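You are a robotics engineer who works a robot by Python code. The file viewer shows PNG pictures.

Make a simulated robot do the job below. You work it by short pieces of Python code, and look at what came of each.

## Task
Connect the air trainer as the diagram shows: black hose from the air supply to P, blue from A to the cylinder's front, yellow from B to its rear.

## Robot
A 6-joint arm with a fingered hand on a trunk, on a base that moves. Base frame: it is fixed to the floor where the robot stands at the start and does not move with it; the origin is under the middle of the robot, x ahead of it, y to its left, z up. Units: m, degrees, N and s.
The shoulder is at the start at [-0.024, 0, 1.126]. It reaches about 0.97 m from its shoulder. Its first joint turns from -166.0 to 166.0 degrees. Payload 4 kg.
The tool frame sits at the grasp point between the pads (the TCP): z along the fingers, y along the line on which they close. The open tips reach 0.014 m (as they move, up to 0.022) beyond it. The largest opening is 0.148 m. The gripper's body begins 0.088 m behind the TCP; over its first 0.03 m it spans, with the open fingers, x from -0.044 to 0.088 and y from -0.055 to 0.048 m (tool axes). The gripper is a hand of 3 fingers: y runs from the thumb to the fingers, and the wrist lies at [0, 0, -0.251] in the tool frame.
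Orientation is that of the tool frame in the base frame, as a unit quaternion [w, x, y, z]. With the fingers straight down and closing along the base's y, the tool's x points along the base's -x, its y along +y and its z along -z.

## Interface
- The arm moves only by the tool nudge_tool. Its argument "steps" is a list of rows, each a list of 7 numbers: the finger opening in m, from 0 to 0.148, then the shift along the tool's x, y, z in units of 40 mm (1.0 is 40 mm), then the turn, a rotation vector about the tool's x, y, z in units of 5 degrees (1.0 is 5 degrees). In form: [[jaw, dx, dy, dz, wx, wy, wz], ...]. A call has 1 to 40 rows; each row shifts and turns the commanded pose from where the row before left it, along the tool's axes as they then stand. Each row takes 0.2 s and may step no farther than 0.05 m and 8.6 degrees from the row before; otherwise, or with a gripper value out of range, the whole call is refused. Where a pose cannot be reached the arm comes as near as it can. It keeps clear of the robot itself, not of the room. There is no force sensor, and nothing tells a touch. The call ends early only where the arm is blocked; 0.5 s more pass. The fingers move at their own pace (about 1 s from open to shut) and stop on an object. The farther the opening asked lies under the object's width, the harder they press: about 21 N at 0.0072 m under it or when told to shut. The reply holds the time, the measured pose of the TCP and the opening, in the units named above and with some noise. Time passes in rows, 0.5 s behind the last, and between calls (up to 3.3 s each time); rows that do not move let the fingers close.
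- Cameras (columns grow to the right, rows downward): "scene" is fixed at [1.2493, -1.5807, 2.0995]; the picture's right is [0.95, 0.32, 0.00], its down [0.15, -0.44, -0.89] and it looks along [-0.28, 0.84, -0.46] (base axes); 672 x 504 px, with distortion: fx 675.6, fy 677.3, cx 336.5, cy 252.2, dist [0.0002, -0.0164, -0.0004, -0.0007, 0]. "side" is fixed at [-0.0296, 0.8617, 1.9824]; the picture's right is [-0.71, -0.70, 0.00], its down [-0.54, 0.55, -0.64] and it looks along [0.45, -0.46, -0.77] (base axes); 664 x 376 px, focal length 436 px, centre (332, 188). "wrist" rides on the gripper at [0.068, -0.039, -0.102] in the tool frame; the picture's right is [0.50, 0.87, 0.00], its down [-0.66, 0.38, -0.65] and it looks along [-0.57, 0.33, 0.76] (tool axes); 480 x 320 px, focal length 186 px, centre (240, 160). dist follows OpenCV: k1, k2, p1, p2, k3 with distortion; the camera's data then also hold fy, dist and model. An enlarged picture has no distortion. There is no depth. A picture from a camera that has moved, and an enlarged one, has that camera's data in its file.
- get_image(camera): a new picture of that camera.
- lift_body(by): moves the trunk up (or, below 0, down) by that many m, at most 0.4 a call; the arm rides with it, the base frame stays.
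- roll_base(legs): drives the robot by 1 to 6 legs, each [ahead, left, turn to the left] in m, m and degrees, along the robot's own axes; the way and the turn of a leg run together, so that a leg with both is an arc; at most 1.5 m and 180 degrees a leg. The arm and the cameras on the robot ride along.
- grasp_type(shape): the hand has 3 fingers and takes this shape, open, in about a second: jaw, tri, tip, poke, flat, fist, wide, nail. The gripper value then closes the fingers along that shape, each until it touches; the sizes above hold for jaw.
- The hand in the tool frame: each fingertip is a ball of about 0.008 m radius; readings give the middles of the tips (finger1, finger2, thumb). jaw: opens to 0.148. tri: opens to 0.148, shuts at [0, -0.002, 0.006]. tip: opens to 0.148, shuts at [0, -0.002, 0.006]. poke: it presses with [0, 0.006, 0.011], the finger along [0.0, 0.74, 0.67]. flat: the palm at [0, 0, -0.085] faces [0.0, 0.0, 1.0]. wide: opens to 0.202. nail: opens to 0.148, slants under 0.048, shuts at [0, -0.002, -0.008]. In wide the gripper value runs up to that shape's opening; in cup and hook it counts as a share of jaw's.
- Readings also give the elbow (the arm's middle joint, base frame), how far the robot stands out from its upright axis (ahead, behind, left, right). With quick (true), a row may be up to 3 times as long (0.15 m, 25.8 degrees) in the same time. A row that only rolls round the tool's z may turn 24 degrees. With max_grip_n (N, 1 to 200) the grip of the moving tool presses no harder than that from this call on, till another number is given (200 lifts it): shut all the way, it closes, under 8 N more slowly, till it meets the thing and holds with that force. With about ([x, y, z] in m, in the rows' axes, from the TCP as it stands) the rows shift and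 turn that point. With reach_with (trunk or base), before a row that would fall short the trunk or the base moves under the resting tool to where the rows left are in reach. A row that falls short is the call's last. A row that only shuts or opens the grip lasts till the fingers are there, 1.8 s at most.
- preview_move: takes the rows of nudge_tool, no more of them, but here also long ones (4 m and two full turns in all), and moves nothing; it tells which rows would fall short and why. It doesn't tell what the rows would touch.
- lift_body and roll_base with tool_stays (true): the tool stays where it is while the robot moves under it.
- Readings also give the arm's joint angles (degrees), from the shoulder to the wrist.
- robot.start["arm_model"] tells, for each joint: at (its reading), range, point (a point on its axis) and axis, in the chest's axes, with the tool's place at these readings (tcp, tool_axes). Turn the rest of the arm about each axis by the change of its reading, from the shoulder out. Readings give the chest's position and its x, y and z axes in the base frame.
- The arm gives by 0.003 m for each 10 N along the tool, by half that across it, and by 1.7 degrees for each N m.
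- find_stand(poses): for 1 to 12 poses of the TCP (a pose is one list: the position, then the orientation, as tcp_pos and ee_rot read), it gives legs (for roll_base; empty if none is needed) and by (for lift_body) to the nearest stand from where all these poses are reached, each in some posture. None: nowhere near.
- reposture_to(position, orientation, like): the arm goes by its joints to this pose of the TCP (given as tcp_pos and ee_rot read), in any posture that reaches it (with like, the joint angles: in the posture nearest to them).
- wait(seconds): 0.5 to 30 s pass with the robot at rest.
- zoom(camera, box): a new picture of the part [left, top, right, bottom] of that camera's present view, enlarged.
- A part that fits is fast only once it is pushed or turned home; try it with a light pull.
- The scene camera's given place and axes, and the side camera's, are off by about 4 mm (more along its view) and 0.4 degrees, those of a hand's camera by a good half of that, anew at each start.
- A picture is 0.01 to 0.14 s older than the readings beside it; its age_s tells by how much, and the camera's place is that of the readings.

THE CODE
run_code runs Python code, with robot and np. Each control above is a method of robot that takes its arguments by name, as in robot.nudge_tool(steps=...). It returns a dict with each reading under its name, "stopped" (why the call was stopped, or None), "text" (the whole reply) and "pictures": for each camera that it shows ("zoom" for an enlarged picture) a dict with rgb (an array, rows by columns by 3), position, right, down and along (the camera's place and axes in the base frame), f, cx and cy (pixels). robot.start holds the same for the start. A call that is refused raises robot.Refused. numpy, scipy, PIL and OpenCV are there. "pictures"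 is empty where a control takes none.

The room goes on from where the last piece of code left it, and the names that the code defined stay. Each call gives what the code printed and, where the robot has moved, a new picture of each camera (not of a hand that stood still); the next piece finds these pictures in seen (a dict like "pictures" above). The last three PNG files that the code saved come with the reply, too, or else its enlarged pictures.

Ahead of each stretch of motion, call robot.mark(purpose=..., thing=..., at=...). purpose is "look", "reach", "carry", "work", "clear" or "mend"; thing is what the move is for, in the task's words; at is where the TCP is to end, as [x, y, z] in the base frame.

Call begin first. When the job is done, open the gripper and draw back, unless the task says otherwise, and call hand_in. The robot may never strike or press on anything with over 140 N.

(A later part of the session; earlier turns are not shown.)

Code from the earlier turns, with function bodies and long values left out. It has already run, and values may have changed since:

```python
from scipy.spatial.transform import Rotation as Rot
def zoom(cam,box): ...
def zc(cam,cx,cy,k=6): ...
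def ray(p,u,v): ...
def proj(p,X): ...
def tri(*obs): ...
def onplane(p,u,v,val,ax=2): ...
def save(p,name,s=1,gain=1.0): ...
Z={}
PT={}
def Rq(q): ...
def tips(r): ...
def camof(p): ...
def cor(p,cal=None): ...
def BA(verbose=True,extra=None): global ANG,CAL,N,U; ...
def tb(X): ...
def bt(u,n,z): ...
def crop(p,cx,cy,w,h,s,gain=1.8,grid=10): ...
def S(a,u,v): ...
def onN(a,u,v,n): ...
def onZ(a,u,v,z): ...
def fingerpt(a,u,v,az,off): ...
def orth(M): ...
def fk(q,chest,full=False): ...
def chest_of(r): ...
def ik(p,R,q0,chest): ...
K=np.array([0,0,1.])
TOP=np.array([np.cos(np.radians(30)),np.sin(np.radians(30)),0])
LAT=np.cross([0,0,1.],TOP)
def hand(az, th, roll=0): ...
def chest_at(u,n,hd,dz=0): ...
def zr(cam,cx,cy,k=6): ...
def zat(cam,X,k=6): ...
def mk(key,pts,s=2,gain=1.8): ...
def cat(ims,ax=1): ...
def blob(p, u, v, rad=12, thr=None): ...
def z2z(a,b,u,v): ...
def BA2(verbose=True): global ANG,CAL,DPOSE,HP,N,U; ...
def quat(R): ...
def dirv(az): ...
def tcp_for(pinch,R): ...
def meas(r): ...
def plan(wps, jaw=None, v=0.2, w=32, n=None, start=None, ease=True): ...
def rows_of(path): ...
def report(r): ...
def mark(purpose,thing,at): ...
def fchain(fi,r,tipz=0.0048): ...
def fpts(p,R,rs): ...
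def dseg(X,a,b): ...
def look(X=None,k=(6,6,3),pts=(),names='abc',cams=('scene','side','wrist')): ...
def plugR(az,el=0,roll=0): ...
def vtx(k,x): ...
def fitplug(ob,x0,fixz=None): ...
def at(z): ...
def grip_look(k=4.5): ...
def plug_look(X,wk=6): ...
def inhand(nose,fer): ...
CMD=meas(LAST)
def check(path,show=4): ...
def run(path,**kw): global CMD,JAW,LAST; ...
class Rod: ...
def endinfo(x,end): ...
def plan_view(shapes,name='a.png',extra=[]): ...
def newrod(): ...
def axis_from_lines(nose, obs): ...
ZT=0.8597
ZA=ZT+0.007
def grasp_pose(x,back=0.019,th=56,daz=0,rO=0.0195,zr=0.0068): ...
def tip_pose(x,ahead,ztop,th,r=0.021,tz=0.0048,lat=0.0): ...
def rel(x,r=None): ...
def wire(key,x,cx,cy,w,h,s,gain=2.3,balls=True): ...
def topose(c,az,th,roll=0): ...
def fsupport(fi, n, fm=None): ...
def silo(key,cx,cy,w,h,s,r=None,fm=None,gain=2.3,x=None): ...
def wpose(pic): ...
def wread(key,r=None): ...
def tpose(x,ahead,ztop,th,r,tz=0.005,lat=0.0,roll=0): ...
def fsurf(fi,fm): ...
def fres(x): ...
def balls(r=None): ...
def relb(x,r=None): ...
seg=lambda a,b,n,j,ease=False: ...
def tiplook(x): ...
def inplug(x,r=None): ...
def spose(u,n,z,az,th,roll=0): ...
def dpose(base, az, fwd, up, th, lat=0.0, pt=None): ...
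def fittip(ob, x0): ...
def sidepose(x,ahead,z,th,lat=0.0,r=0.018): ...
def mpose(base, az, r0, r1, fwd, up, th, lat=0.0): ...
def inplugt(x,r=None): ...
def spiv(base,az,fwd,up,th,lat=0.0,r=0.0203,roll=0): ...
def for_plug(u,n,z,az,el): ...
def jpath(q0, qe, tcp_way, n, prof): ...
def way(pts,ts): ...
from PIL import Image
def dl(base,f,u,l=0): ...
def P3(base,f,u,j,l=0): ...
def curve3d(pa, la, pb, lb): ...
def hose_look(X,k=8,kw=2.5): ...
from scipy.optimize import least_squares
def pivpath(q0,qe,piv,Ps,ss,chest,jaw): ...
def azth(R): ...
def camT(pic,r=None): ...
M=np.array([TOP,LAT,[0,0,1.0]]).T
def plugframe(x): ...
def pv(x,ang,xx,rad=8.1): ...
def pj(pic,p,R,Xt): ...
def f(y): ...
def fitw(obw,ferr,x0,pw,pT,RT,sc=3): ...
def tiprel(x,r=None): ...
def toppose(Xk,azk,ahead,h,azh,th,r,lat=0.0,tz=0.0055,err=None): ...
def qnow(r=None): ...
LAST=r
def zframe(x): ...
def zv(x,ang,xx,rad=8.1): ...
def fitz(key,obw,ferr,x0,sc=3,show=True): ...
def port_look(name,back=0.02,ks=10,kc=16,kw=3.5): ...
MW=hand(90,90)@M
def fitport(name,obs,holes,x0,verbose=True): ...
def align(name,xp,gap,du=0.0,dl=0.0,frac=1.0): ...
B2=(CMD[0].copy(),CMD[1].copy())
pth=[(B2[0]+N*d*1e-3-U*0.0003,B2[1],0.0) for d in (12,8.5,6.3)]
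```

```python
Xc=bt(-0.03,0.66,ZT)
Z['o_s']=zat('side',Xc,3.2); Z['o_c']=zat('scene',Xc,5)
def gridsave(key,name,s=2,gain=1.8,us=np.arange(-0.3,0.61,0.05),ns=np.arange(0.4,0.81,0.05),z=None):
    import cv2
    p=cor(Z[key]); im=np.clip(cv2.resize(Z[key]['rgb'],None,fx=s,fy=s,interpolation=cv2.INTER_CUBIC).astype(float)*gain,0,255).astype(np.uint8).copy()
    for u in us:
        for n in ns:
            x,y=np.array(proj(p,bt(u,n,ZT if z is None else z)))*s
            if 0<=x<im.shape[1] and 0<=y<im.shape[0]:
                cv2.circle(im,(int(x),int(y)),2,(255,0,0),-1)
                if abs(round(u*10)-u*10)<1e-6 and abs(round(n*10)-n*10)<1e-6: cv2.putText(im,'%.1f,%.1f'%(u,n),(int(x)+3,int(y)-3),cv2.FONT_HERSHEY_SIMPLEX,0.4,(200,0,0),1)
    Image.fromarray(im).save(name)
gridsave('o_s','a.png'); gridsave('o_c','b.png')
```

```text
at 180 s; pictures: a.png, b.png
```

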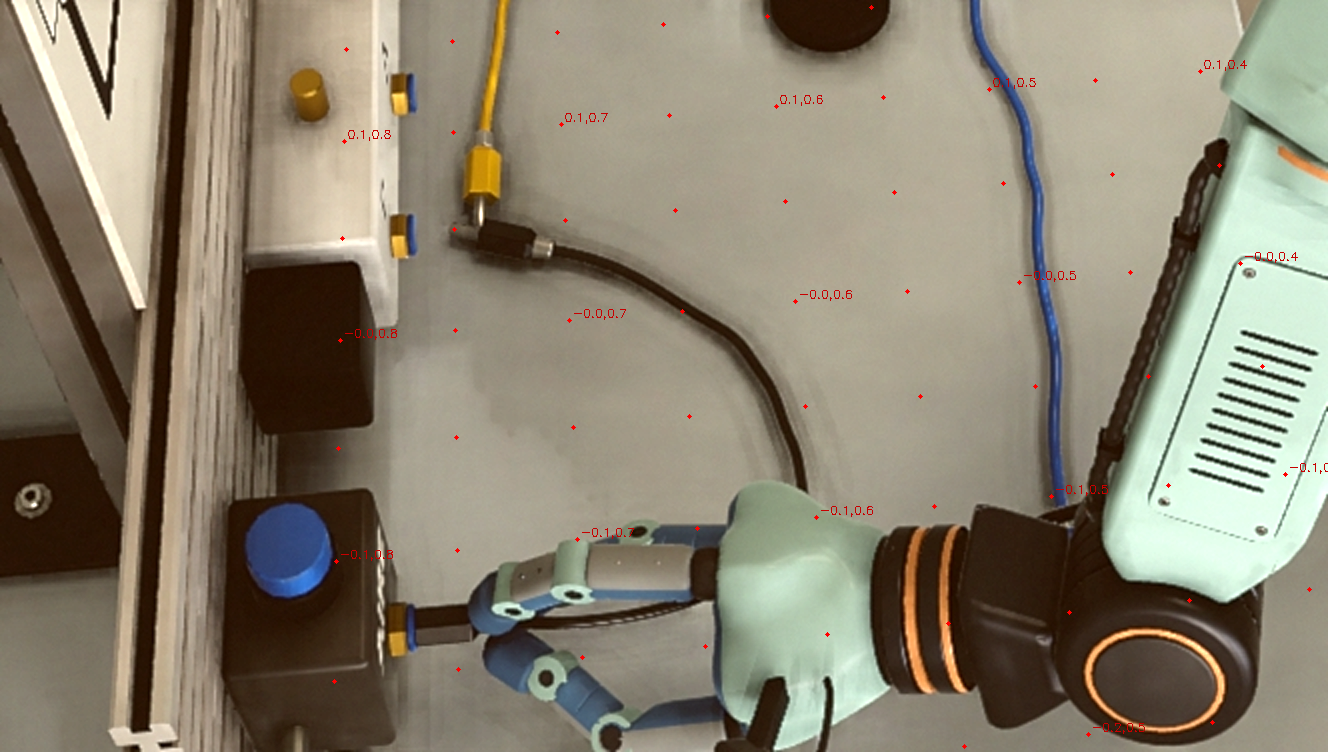

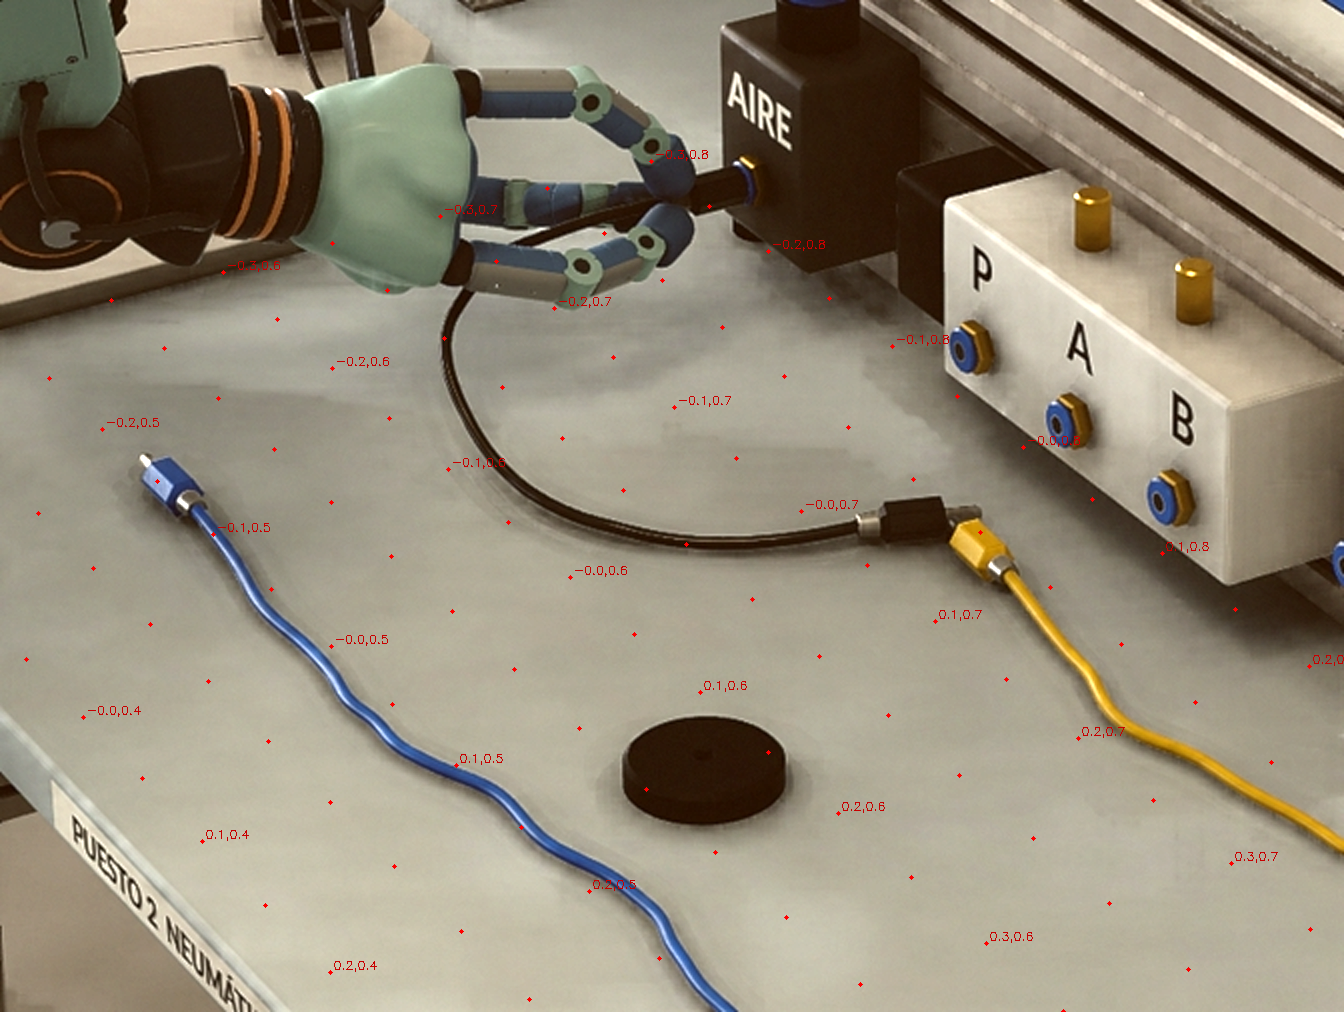

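```python
mark('work','light pull on the black hose plug',B2[0]+N*0.0043)
r=run([(B2[0]+N*0.0043-U*0.0003,B2[1],0.0)])
Z['q_s']=zat('side',PT['AIR']-N*0.015,12); save(Z['q_s'],'c.png',2,2.0)
p0=B2[0]+N*0.007
pth=[(p0,B2[1],0.007),(p0-N*0.001,B2[1],0.007)]
w=(p0-N*0.07-K*0.008+U*0.004,hand(88,72))
pth+=plan([w],jaw=0.007,v=0.07,start=pth[-1][:2])
check(pth)
mark('clear','black hose',w[0])
r=run(pth)
Z['o_s']=zat('side',Xc,3.2); Z['o_c']=zat('scene',Xc,5)
gridsave('o_s','a.png'); gridsave('o_c','b.png')
```

```text
t 180.4 stopped None tcp [-155.2272  719.552   921.2   ] err mm [-0.4902  0.1461  0.3804] err deg [-0.04  0.28 -0.  ]
 grip 0.003 tips(top,lat,z) [[11.5, 0.2, 5.3], [-4.9, 7.1, 5.7], [-4.4, -8.0, 5.4]] q [-43.1, 52.4, 0.0, 99.1, 59.4, -65.4, 36.9]
9 rows; max joint step [0. 1. 0. 3. 2. 1. 2.] min|j6| 65.0 end [-45.  48.   0. 114.  51. -68.  46.]
t 182.5 stopped None tcp [-150.5001  650.6034  912.9   ] err mm [-0.0631 -1.5024  0.0804] err deg [-0.12  0.36  0.13]
 grip 0.0071 tips(top,lat,z) [[11.5, 0.2, 5.3], [-6.1, 10.1, 6.0], [-5.2, -9.7, 6.2]] q [-45.3, 47.6, 0.0, 115.1, 50.3, -67.8, 46.9]
at 183 s; pictures: scene, wrist, side, c.png, a.png, b.png
```

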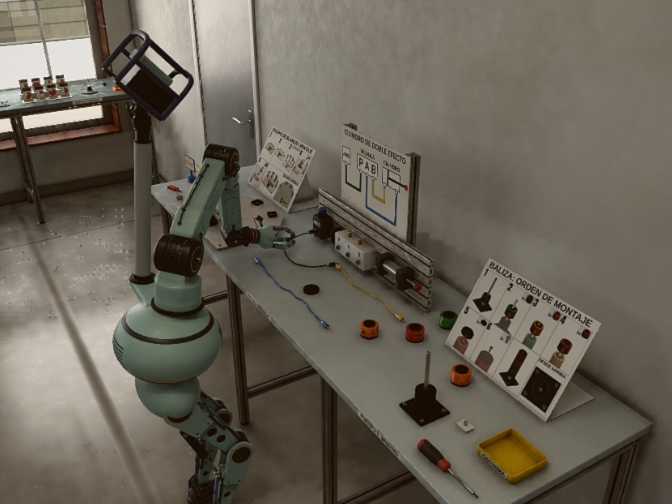

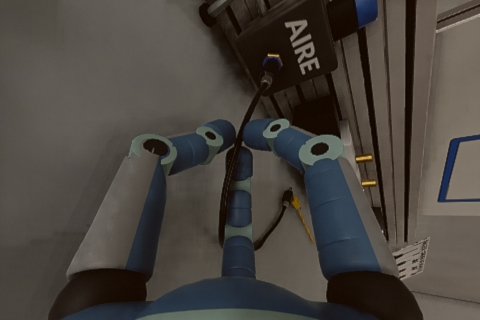

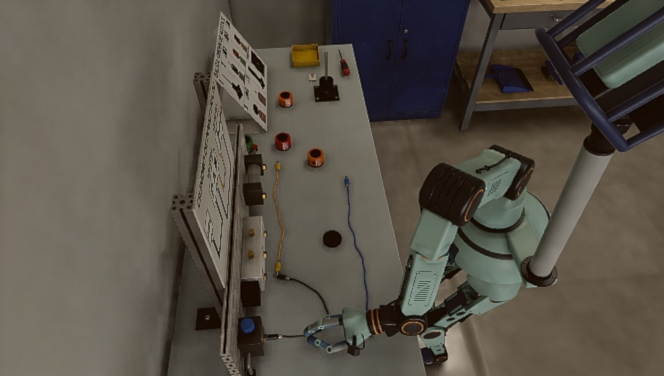

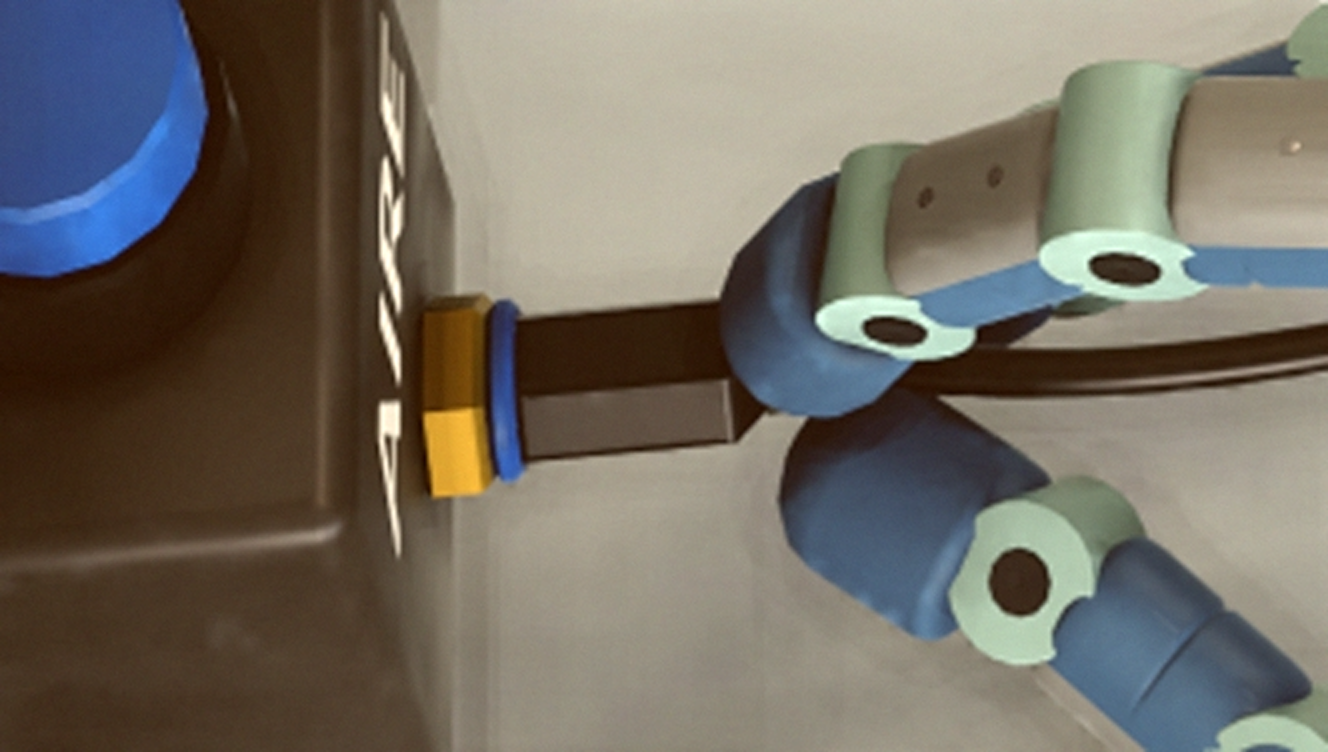

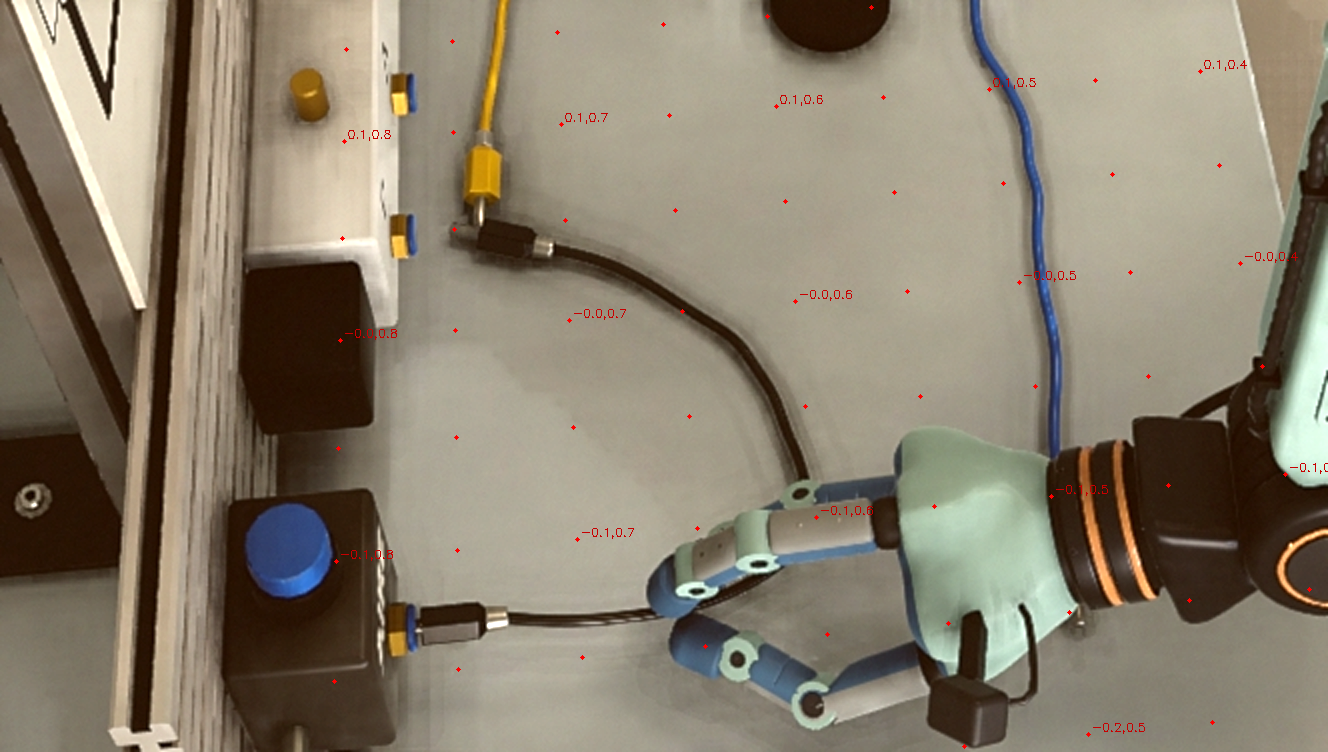

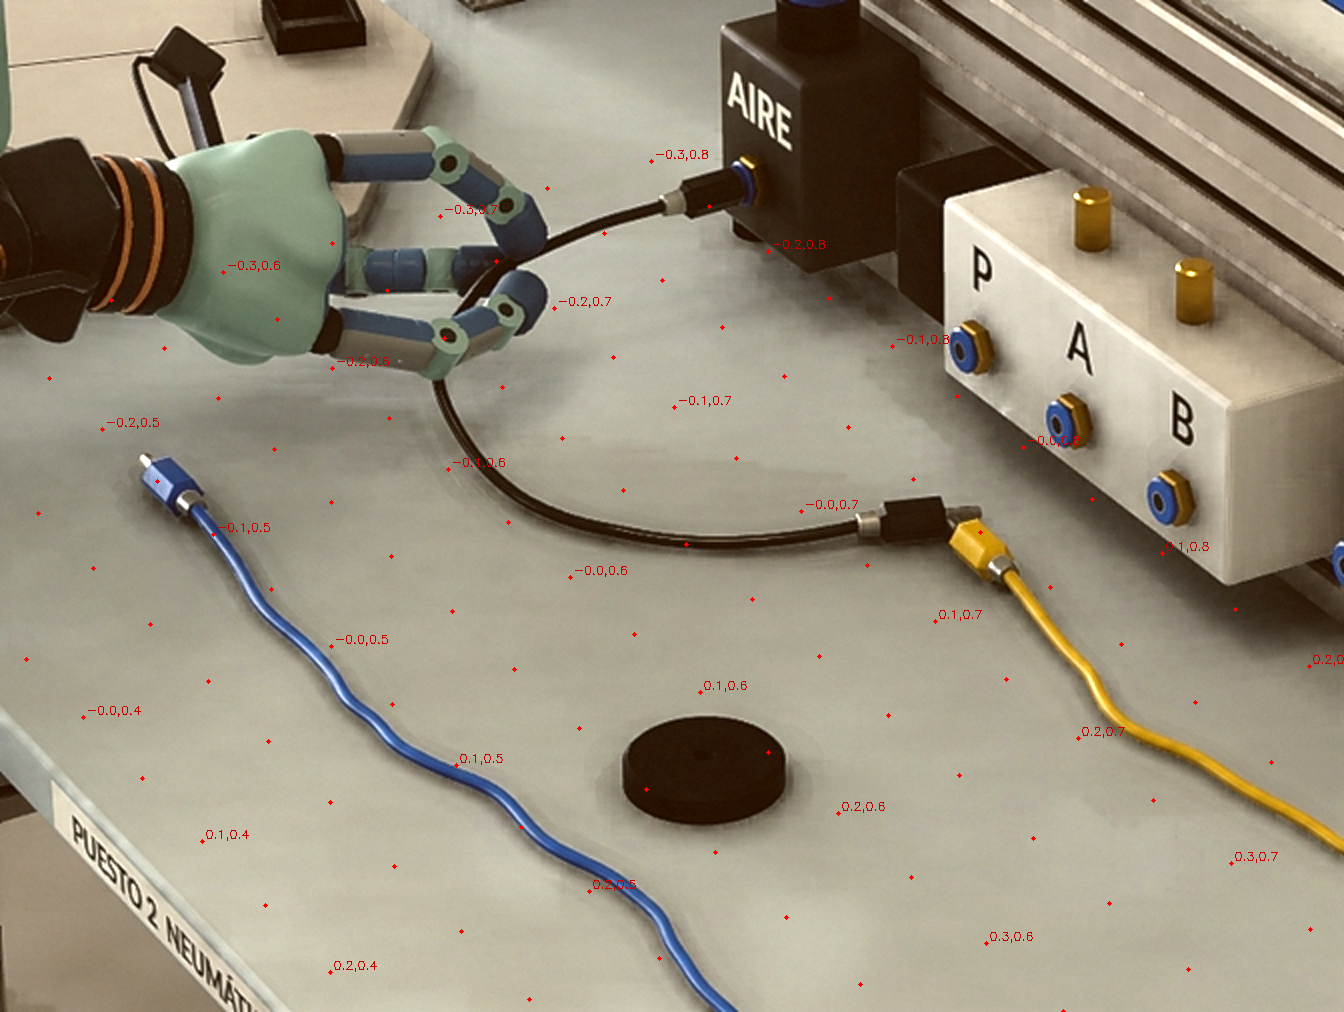

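```python
w=(bt(-0.108,0.563,ZT+0.050),hand(100,70))
pth=plan([w],jaw=0.007,v=0.07)
check(pth)
mark('clear','black hose',w[0])
r=run(pth)
Z['o_s']=zat('side',Xc,3.2); Z['o_c']=zat('scene',Xc,5)
gridsave('o_s','a.png'); gridsave('o_c','b.png')
```

```text
10 rows; max joint step [0. 1. 0. 3. 2. 2. 2.] min|j6| 68.0 end [-44.  44.   0. 137.  34. -78.  59.]
t 184.8 stopped None tcp [-107.8646  559.7421  911.3   ] err mm [ 0.1354 -3.2579  1.6   ] err deg [ 0.02  0.33 -0.17]
 grip 0.0064 tips(top,lat,z) [[11.5, 0.2, 5.3], [-6.1, 10.1, 6.0], [-5.6, -10.3, 6.0]] q [-44.2, 43.5, 0.0, 137.4, 33.9, -78.2, 59.4]
at 185 s; pictures: scene, wrist, side, a.png, b.png
```

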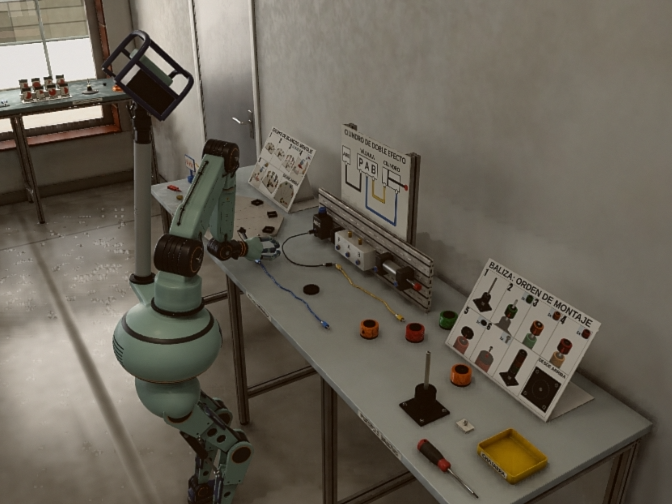

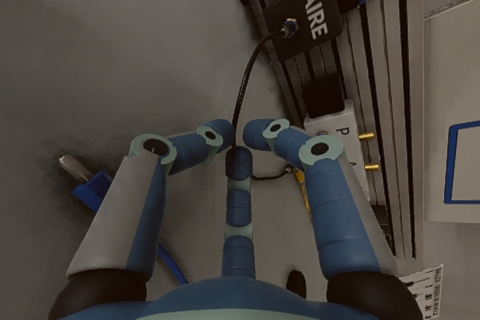

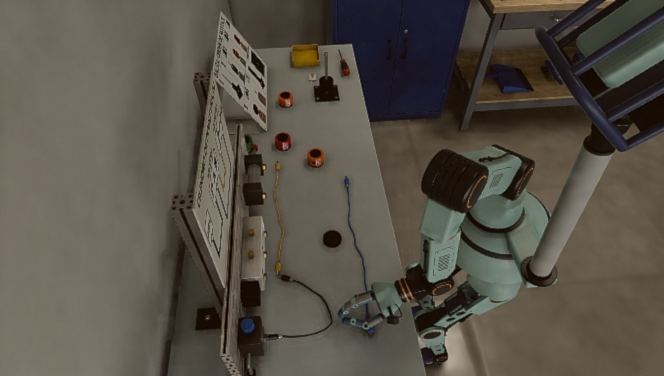

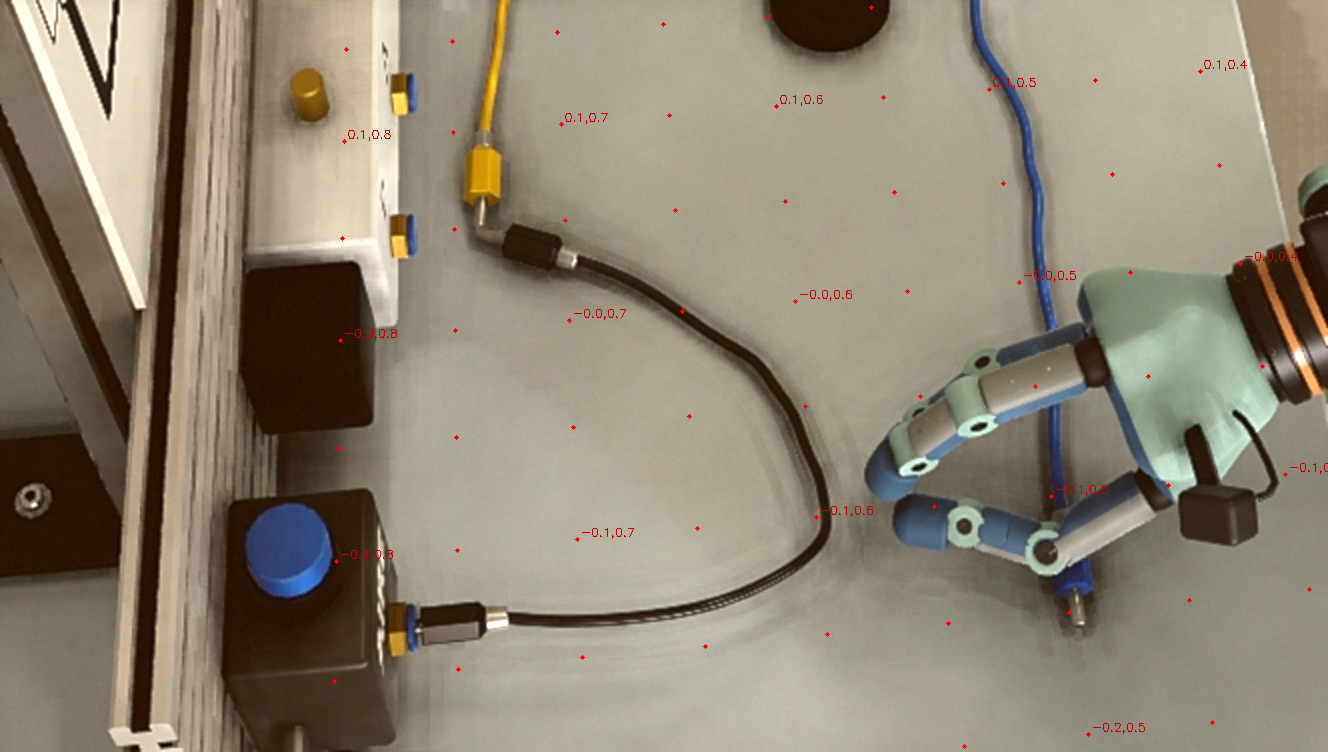

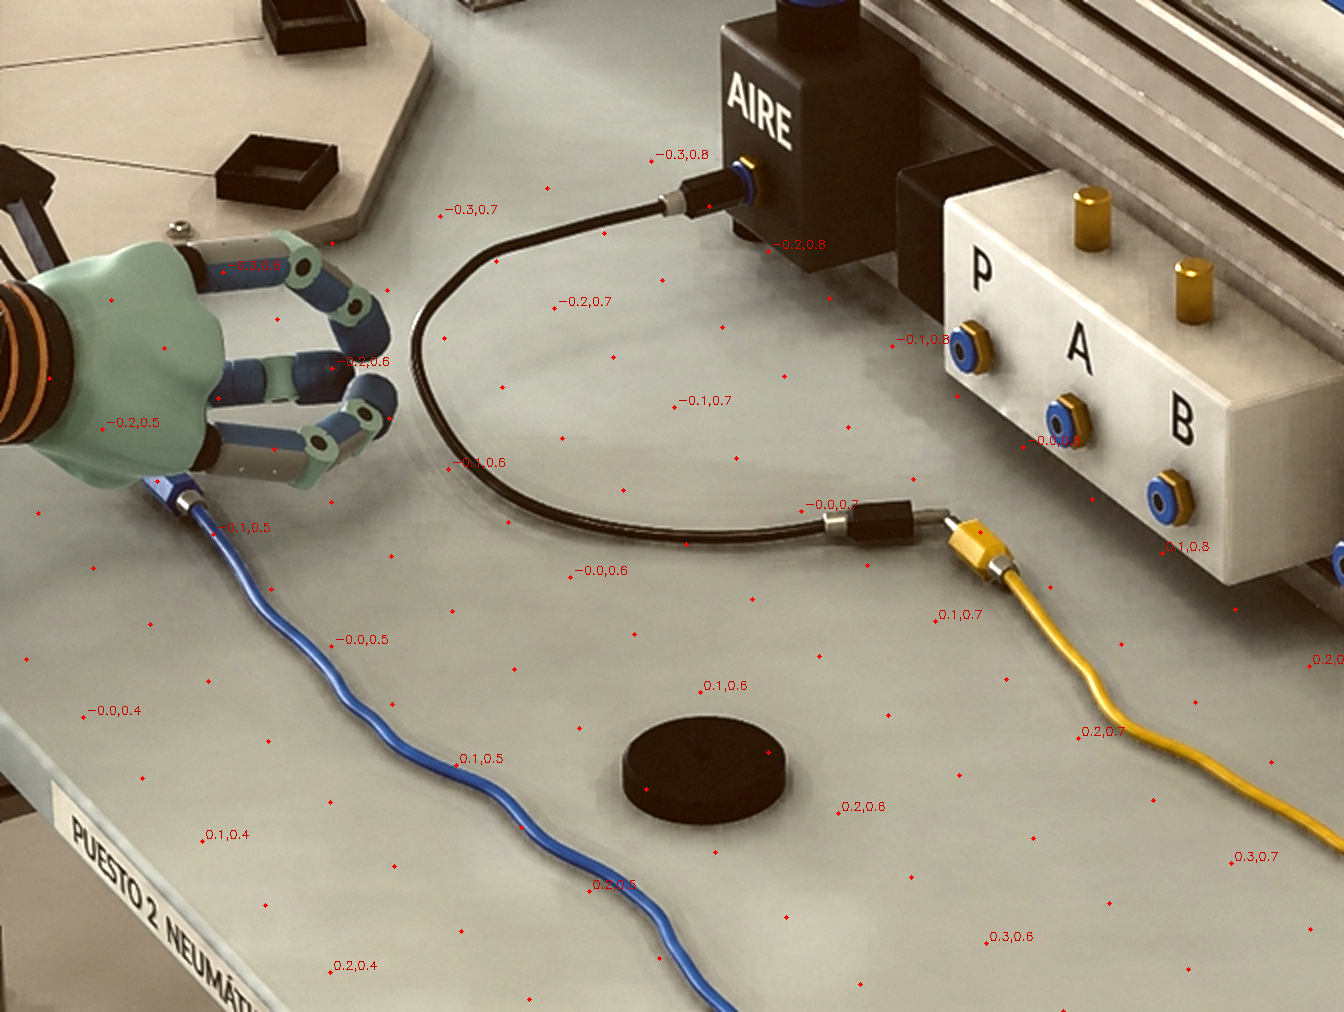

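```python
X2=bt(0.025,0.705,ZA)
Z['q_s']=zat('side',X2,12); Z['q_c']=zat('scene',X2,18)
save(Z['q_s'],'a.png',2,2.0); save(Z['q_c'],'b.png',2,2.2)
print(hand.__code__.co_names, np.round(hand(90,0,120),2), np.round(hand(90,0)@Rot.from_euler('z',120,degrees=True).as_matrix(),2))
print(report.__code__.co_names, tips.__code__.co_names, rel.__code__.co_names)
```

```text
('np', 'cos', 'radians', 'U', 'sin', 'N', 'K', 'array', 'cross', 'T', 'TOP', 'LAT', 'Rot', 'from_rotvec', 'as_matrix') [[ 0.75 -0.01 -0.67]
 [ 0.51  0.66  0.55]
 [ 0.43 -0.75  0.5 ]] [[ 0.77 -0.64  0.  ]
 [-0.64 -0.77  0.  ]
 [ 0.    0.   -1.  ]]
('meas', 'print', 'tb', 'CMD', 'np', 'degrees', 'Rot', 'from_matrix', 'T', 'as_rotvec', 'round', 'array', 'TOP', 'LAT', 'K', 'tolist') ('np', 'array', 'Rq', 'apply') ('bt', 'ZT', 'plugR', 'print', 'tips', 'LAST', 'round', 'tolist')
at 185 s; pictures: a.png, b.png
```

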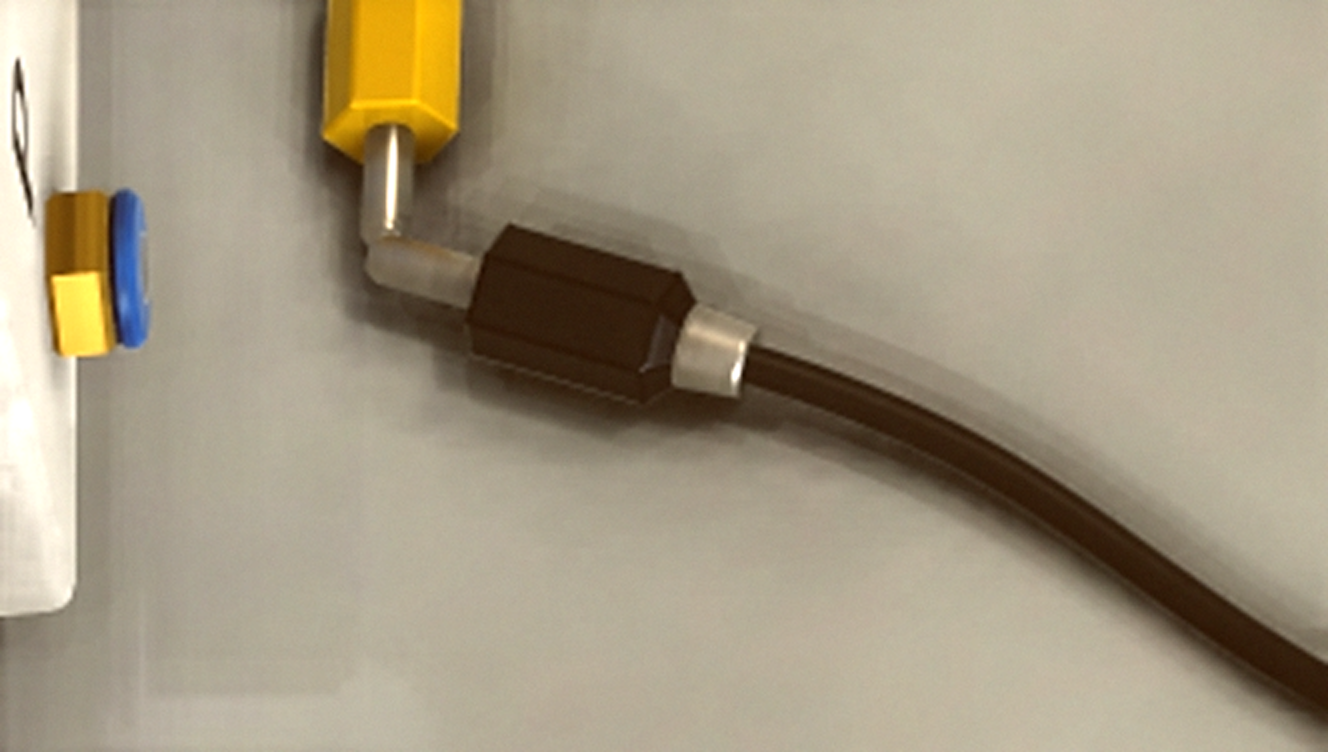

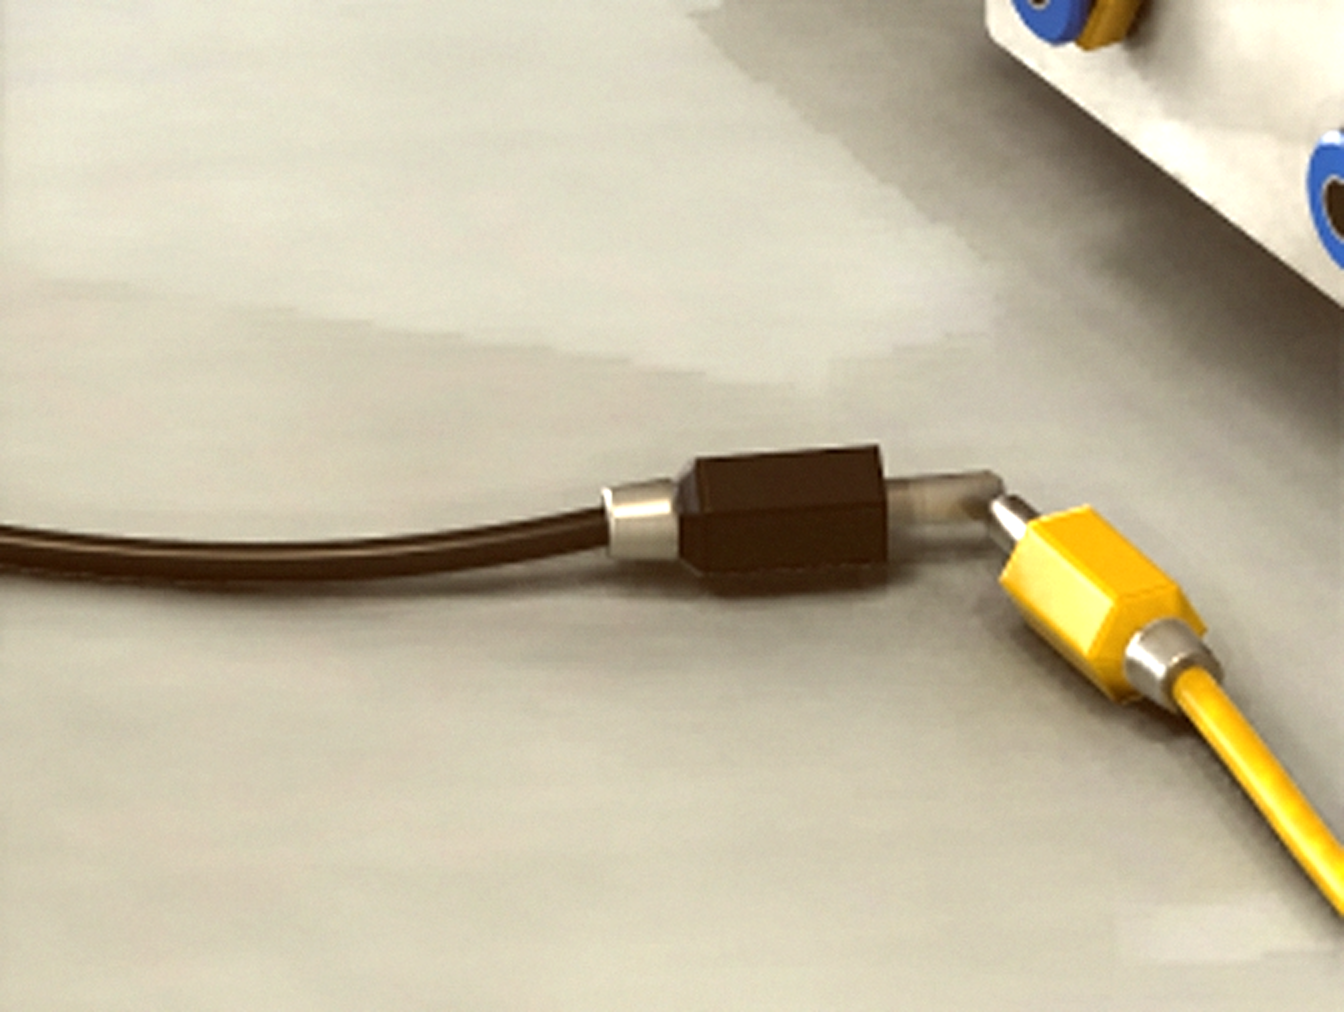

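```python
def fitlie(obs,x0,verbose=True):
    """obs: key->[(xx,u,v)] axis points of a plug lying on the table; returns u,n,az (height fitted per camera pair)"""
    pics={k:cor(Z[k]) for k in obs}; sc={k:(3 if k.endswith('w') else 2) for k in obs}
    def f(x):
        e=[]
        for k,l in obs.items():
            for xx,u,v in l: e+=list(np.array(proj(pics[k],bt(x[0],x[1],ZA+x[3]*1e-3)+dirv(x[2])*xx*1e-3))*sc[k]-(u,v))
        e.append(x[3]*3)
        return np.array(e)
    o=least_squares(f,np.r_[x0,0],x_scale=[1e-3,1e-3,1,1]); 
    if verbose: print('plug',np.round(o.x,4),'rms',round(np.sqrt(np.mean(o.fun**2)),2))
    return o.x
y=fitlie({'q_s':[(15,366,258),(0,490,287),(-33,751,364)],'q_c':[(15,1002,494),(0,883,503),(-33,607,524)]},[0.036,0.727,68])
Xk=bt(y[0],y[1],ZA); azk=y[2]
def hoserel(ls,lc,ka='q_s',kb='q_c',sa=2):
    res=curve3d(cor(Z[ka]),np.array(ls)/sa,cor(Z[kb]),np.array(lc)/2)
    for e,X in res:
        d=X-Xk; print(round(e*1e3,2), np.round([d@dirv(azk)*1e3,d@dirv(azk+90)*1e3,(X[2]-ZT)*1e3],1))
hoserel([(760,365),(850,393),(950,438),(1050,500),(1150,570)],[(620,522),(500,544),(400,558),(300,562),(150,558),(0,543)])
def settop(which):
    global TOP,LAT,M,ITOP
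    TOP={'f1':np.array([np.cos(np.pi/6),0.5,0]),'th':np.array([0,-1.0,0])}[which]
    LAT=np.cross([0,0,1.0],TOP); M=np.array([TOP,LAT,[0,0,1.0]]).T; ITOP={'f1':0,'th':2}[which]
settop('f1'); R_a=hand(90,30)
settop('th'); R_b=hand(90,30)
print(np.round(R_a@np.array([np.cos(np.pi/6),0.5,0]),3),np.round(R_b@TOP,3),np.round(R_b[:,2]-R_a[:,2],3),np.round(hand(90,90)@M-MW,3).max())
ch=chest_of(LAST)
for th,qs_ in [(2.5,[-10,50,0,60,0,60,-25]),(20,[-10,45,0,80,-30,35,0]),(36,[-10,45,0,95,-80,25,50]),(57,[-10,45,0,110,-130,40,90])]:
    p,R=toppose(Xk,azk,12,13.4,azk-2,2.5,0.0535)
    Pv=p+R@(-0.005*TOP+np.array([0,0,0.0055])); R=hand(azk-2,th); p=Pv-R@(-0.005*TOP+np.array([0,0,0.0055]))
    print(th,np.round(ik(p,R,np.array(qs_,float),ch)[0],1))
for az_ in (85,100):
    print(np.round(ik(PT['P']-N*0.07,hand(az_,75),np.array([-20,45,0,120,15,-70,-60.]),ch)[0],1))
```

```text
plug [ 0.0382  0.7258 67.7906  0.4183] rms 2.62
0.02 [-34.7  -0.1   7.3]
0.03 [-45.8  -0.3   6.1]
0.02 [-58.8   1.1   4.5]
0.04 [-72.4   4.7   3.3]
0.14 [-86.4   9.5   2.5]
[0.554 0.665 0.5  ] [0.554 0.665 0.5  ] [0. 0. 0.] 0.0
2.5 [ -14.3   42.2    0.    84.7   -4.9   44.  -138.7]
20 [ -19.4   37.1    0.    99.1  -37.8   26.5 -104.8]
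36 [-24.4  37.    0.  108.5 -88.4  28.6 -51.6]
57 [ -30.1   43.5    0.   114.6 -116.2   52.2  -18.5]
[ -24.9   45.     0.   125.5   30.2  -74.2 -184.3]
[ -15.7   44.1    0.   128.9    5.6  -75.5 -182.1]
at 185 s; pictures: none, as the robot has not moved
```

```python
mark('reach','black hose, second plug',CMD[0]+U*0.07)
r=robot.roll_base(legs=[[0,-0.07,0]]); print(r['text']); LAST=r
pm,Rm=meas(r); print(tb(pm), azth(Rm))
```

```text
t: 186.4
tcp_pos: [0.3292, 0.4544, 0.9115]
ee_rot: [-0.151, 0.58, 0.578, 0.554]
grip_width: 0.0064
shape: jaw
fingertips: [[0.0099, 0.0059, 0.0053], [-0.0103, 0.0057, 0.006], [0.0003, -0.0117, 0.006]]
joint angles: [-44.2, 43.5, 0.0, 137.3, 34.0, -78.2, 59.4]
elbow: [0.2436, 0.2516, 1.3417]
trunk travel left (down, up): [-0.275, 0.041]
robot x, y, heading: [0.2611, -0.0377, 49.5]
stands out: [0.441, 0.278, 0.342, 0.26]
chest position: [0.2245, -0.0789, 1.1301]
chest axes: [[0.6419, 0.7554, -0.1318], [-0.762, 0.6476, 0.0003], [0.0855, 0.1002, 0.9913]]
[-0.0379  0.5598  0.9115] (np.float64(-111.0), np.float64(-53.8), np.float64(54.8))
at 186 s; pictures: scene, wrist, side
```

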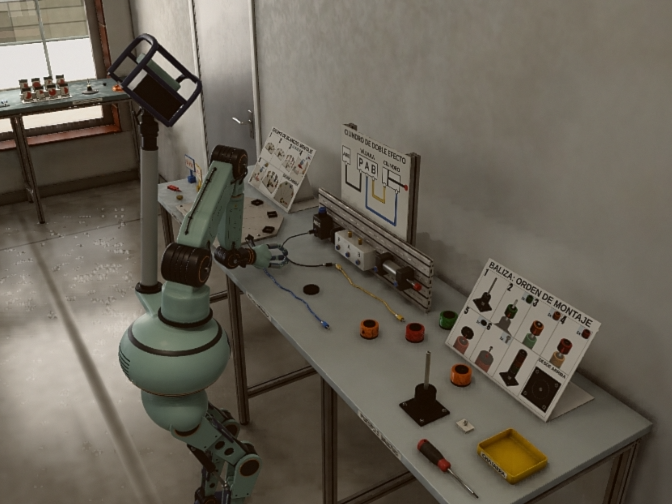

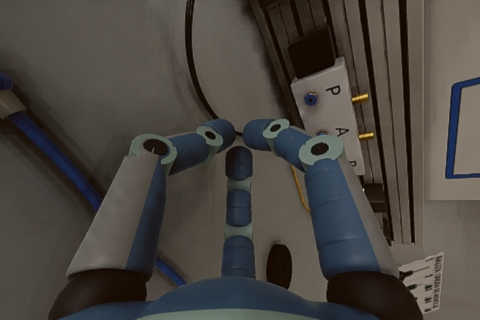

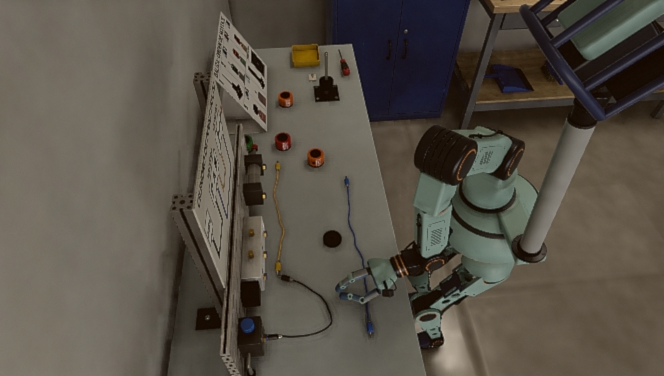

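```python
Rb=Rot.from_euler('z',49.5-49.7,degrees=True).as_matrix()
CMD=(pm-(0.0001354*U-0.003258*N+0.0016*K),Rb@CMD[1]); ch=chest_of(LAST); JAW=0.007
t_=robot.preview_move(steps=[[0.007,0,0,0,0,0,0]])['text']; print(t_)
print(np.round(CMD[0]+np.array(LAST['fingertips'])@CMD[1].T,4)); print(np.round(pm+np.array(LAST['fingertips'])@Rm.T,4))
BOX={'valve':(-0.012,0.185,0.771,0.83,0.030,0.109),'sol':(-0.065,-0.012,0.778,0.83,0.02,0.10),'air':(-0.187,-0.119,0.771,0.83,0.0,0.118),
     'knob':(-0.172,-0.137,0.785,0.82,0.11,0.15),'rail':(-0.25,0.52,0.822,0.87,0,0.181),'diag':(-0.06,0.42,0.84,0.87,0.17,0.5),
     'cyl':(0.26,0.413,0.771,0.83,0.06,0.134),'rod':(0.413,0.492,0.783,0.81,0.075,0.115),'sil':(0.075,0.168,0.787,0.805,0.1,0.132),'board':(-0.7,-0.297,0.40,0.66,0,0.028)}
for k_,X in PT.items():
    u_,n_,z_=tb(X); BOX['c'+k_]=(u_-0.012,u_+0.012,0.761,0.772,z_-ZT-0.012,z_-ZT+0.012)
CYL={'disc':(0.151,0.576,0.028,0.012),'orange':(0.484,0.597,0.032,0.045),'red':(0.578,0.708,0.032,0.045)}
def handpts(p,R,rs):
    F=np.array(fpts(np.zeros(3),np.eye(3),rs)); P=[(f,0.0095,'fing') for f in F]
    for z_,rad in [(-0.095,0.042),(-0.115,0.040),(-0.14,0.028),(-0.17,0.03),(-0.2,0.035),(-0.251,0.04)]:
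        for a_ in np.radians(np.arange(0,360,30)): P.append((np.array([rad*np.cos(a_),rad*np.sin(a_),z_]),0.01,'body'))
    P.append((np.array([0.072,-0.0415,-0.108]),0.024,'cam'))
    return np.array([p+R@x for x,_,_ in P]),np.array([r_ for _,r_,_ in P]),[n_ for _,_,n_ in P]
def clear(path,rs=None,top=4):
    best={}
    for i,(p,R,j) in enumerate(path):
        X,rad,nm=handpts(p,R,rs or [j/2+0.008]*3)
        u_=X@U; n_=X@N; h=X[:,2]-ZT
        u_=u_+tb(X[0])[0]-u_[0]; n_=n_+tb(X[0])[1]-n_[0]
        D={'table':h-rad}
        for k_,b in BOX.items():
            D[k_]=np.sqrt(np.maximum(0,np.maximum(b[0]-u_,u_-b[1]))**2+np.maximum(0,np.maximum(b[2]-n_,n_-b[3]))**2+np.maximum(0,np.maximum(b[4]-h,h-b[5]))**2)-rad
        for k_,c in CYL.items():
            D[k_]=np.hypot(np.maximum(0,np.hypot(u_-c[0],n_-c[1])-c[2]),np.maximum(0,h-c[3]))-rad
        for k_,d in D.items():
            m=int(np.argmin(d))
            if k_ not in best or d[m]<best[k_][0]: best[k_]=(d[m],i,nm[m])
    print('clear mm:',[(k_,round(v[0]*1e3),v[1],v[2]) for k_,v in sorted(best.items(),key=lambda kv:kv[1][0])[:top]])
from scipy.interpolate import PchipInterpolator
def smooth(s): return s*s*(3-2*s)
def jmove(pose,qguess,via,n,jaw,rot=(0,1),piv=np.zeros(3),jaw0=None,jr=(0,1)):
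    """wrist joints interpolated (during the share rot of the way), TCP along a spline through via"""
    qc=ik(CMD[0],CMD[1],qnow(),ch)[0]; qe=ik(pose[0],pose[1],np.array(qguess,float),ch)[0]
    pts=np.array([CMD[0]+CMD[1]@piv]+list(via)+[pose[0]+pose[1]@piv])
    d=np.r_[0,np.cumsum(np.linalg.norm(np.diff(pts,axis=0),axis=1))]; d/=d[-1]
    from scipy.interpolate import CubicSpline
    sp=CubicSpline(d,pts,bc_type='natural')
    ts=np.arange(1,n+1)/n; e=0.35*ts+0.65*smooth(ts)
    tr=np.clip((ts-rot[0])/(rot[1]-rot[0]),0,1); er=0.45*tr+0.55*smooth(tr)
    path,qs=pivpath(qc,qe,piv,sp(e),er,ch,jaw)
    if jaw0 is not None:
        path=[(p,R,jaw0 if t<=jr[0] else jaw) for (p,R,j),t in zip(path,ts)]
    Q=np.array([qc]+qs); print('end q',np.round(qe,1),'max step',np.round(np.abs(np.diff(Q,axis=0)).max(0),1))
    rw=np.array(rows_of(path)); print('max row mm/deg',round(np.linalg.norm(rw[:,1:4],axis=1).max()*40,1),round(np.linalg.norm(rw[:,4:],axis=1).max()*5,1),'j6',np.round(Q[:,5]).tolist())
    return path
hov=toppose(Xk,azk,7.0,30,azk,2.5,0.0535)
pth=jmove(hov,[-10,42,0,85,-5,44,-135],[bt(-0.02,0.60,ZT+0.085),bt(0.012,0.668,ZT+0.075)],16,0.092,rot=(0,0.85))
clear(pth); print(robot.preview_move(steps=rows_of(pth))['text'])
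```

```text
every row is in reach
fingertips at the last pose, as now bent (base frame): [[0.334, 0.462, 0.92], [0.34, 0.453, 0.903], [0.322, 0.463, 0.903]]
[[0.3358 0.4646 0.9189]
 [0.3417 0.455  0.9021]
 [0.3241 0.4654 0.9026]]
[[0.3338 0.462  0.9205]
 [0.3397 0.4525 0.9037]
 [0.3221 0.4628 0.9043]]
end q [ -20.9   42.9    0.    80.4   -5.9   48.  -133.7] max step [ 3.2  4.4  0.   7.5  3.7 11.8 18. ]
max row mm/deg 15.8 20.6 j6 [-78.0, -73.0, -65.0, -57.0, -47.0, -36.0, -24.0, -13.0, -1.0, 10.0, 21.0, 31.0, 39.0, 45.0, 48.0, 48.0, 48.0]
clear mm: [('table', 12, 0, 'fing'), ('cP', 14, 15, 'fing'), ('valve', 15, 15, 'fing'), ('cv2f', 16, 15, 'fing')]
every row is in reach
fingertips at the last pose, as now bent (base frame): [[0.453, 0.499, 0.888], [0.443, 0.517, 0.887], [0.464, 0.516, 0.888]]
at 186 s; pictures: scene, wrist, side
```

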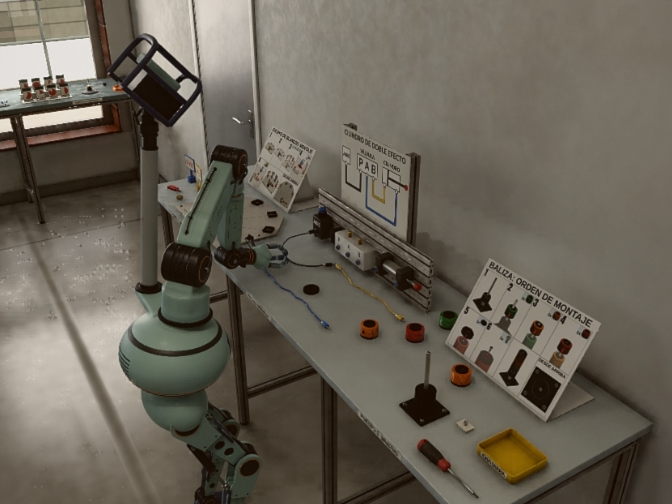

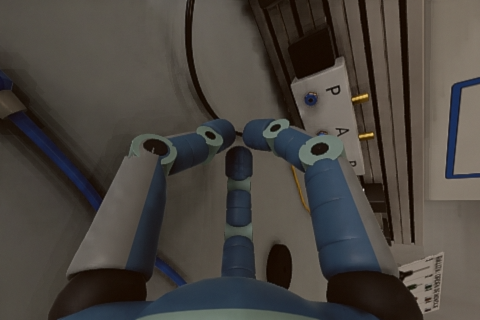

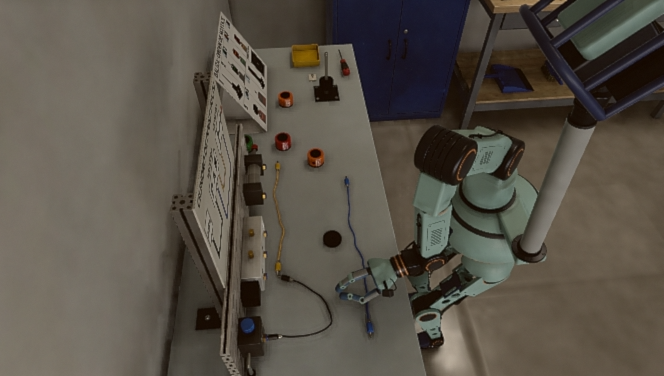

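```python
CMD=(pm.copy(),Rm.copy())
hov=toppose(Xk,azk,7.0,30,azk,2.5,0.0535,err=np.zeros(3))
pth=jmove(hov,[-10,42,0,85,-5,44,-135],[bt(-0.02,0.60,ZT+0.085),bt(0.012,0.668,ZT+0.075)],17,0.092,rot=(0,0.85),jaw0=0.007,jr=(0.25,1))
clear(pth)
t_=robot.preview_move(steps=rows_of(pth))['text']; assert 'every row is in reach' in t_
mark('reach','black hose, second plug',hov[0])
r=run(pth,quick=True,max_grip_n=1.5)
def prel(r=None):
    r=r or LAST; pm,Rm=meas(r); T=pm+np.array(r['fingertips'])@Rm.T
    o=[[round((t-Xk)@dirv(azk)*1e3,1),round((t-Xk)@dirv(azk+90)*1e3,1),round((t[2]-ZT)*1e3,1)] for t in T]
    print('tips rel plug (ahead,left,height): top',o[ITOP],'others',[x for i,x in enumerate(o) if i!=ITOP])
prel()
def pick_look(back=0.012,ks=10,kc=14,kw=3.5,up=0.004):
    X=Xk-dirv(azk)*back+K*up
    Z['q_s']=zat('side',X,ks); Z['q_c']=zat('scene',X,kc); Z['q_w']=zat('wrist',X,kw)
    save(Z['q_s'],'a.png',2,2.0); save(Z['q_c'],'b.png',2,2.2); save(Z['q_w'],'c.png',3,2.6)
pick_look()
```

```text
end q [ -21.1   42.5    0.    81.1   -6.    47.6 -133.5] max step [ 3.1  4.   0.   7.   3.5 11.1 17. ]
max row mm/deg 15.0 19.5 j6 [-78.0, -73.0, -67.0, -59.0, -49.0, -39.0, -29.0, -18.0, -7.0, 4.0, 15.0, 24.0, 33.0, 40.0, 46.0, 48.0, 48.0, 48.0]
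clear mm: [('cP', 15, 16, 'fing'), ('table', 18, 16, 'fing'), ('valve', 18, 16, 'fing'), ('cv2f', 18, 16, 'fing')]
t 190.3 stopped None tcp [ 21.1767 684.0339 891.9   ] err mm [ 0.6083  1.4272 -0.9611] err deg [0.25 0.06 0.16]
 grip 0.092 tips(top,lat,z) [[-26.2, 47.0, 6.3], [-27.9, -46.3, 5.9], [54.3, -0.5, 6.4]] q [-21.0, 42.6, 0.0, 81.2, -5.9, 47.2, -133.8]
tips rel plug (ahead,left,height): top [np.float64(9.4), np.float64(0.6), np.float64(28.4)] others [[np.float64(-70.9), np.float64(-47.1), np.float64(24.5)], [np.float64(-72.9), np.float64(46.2), np.float64(25.1)]]
at 190 s; pictures: scene, wrist, side, a.png, b.png, c.png
```

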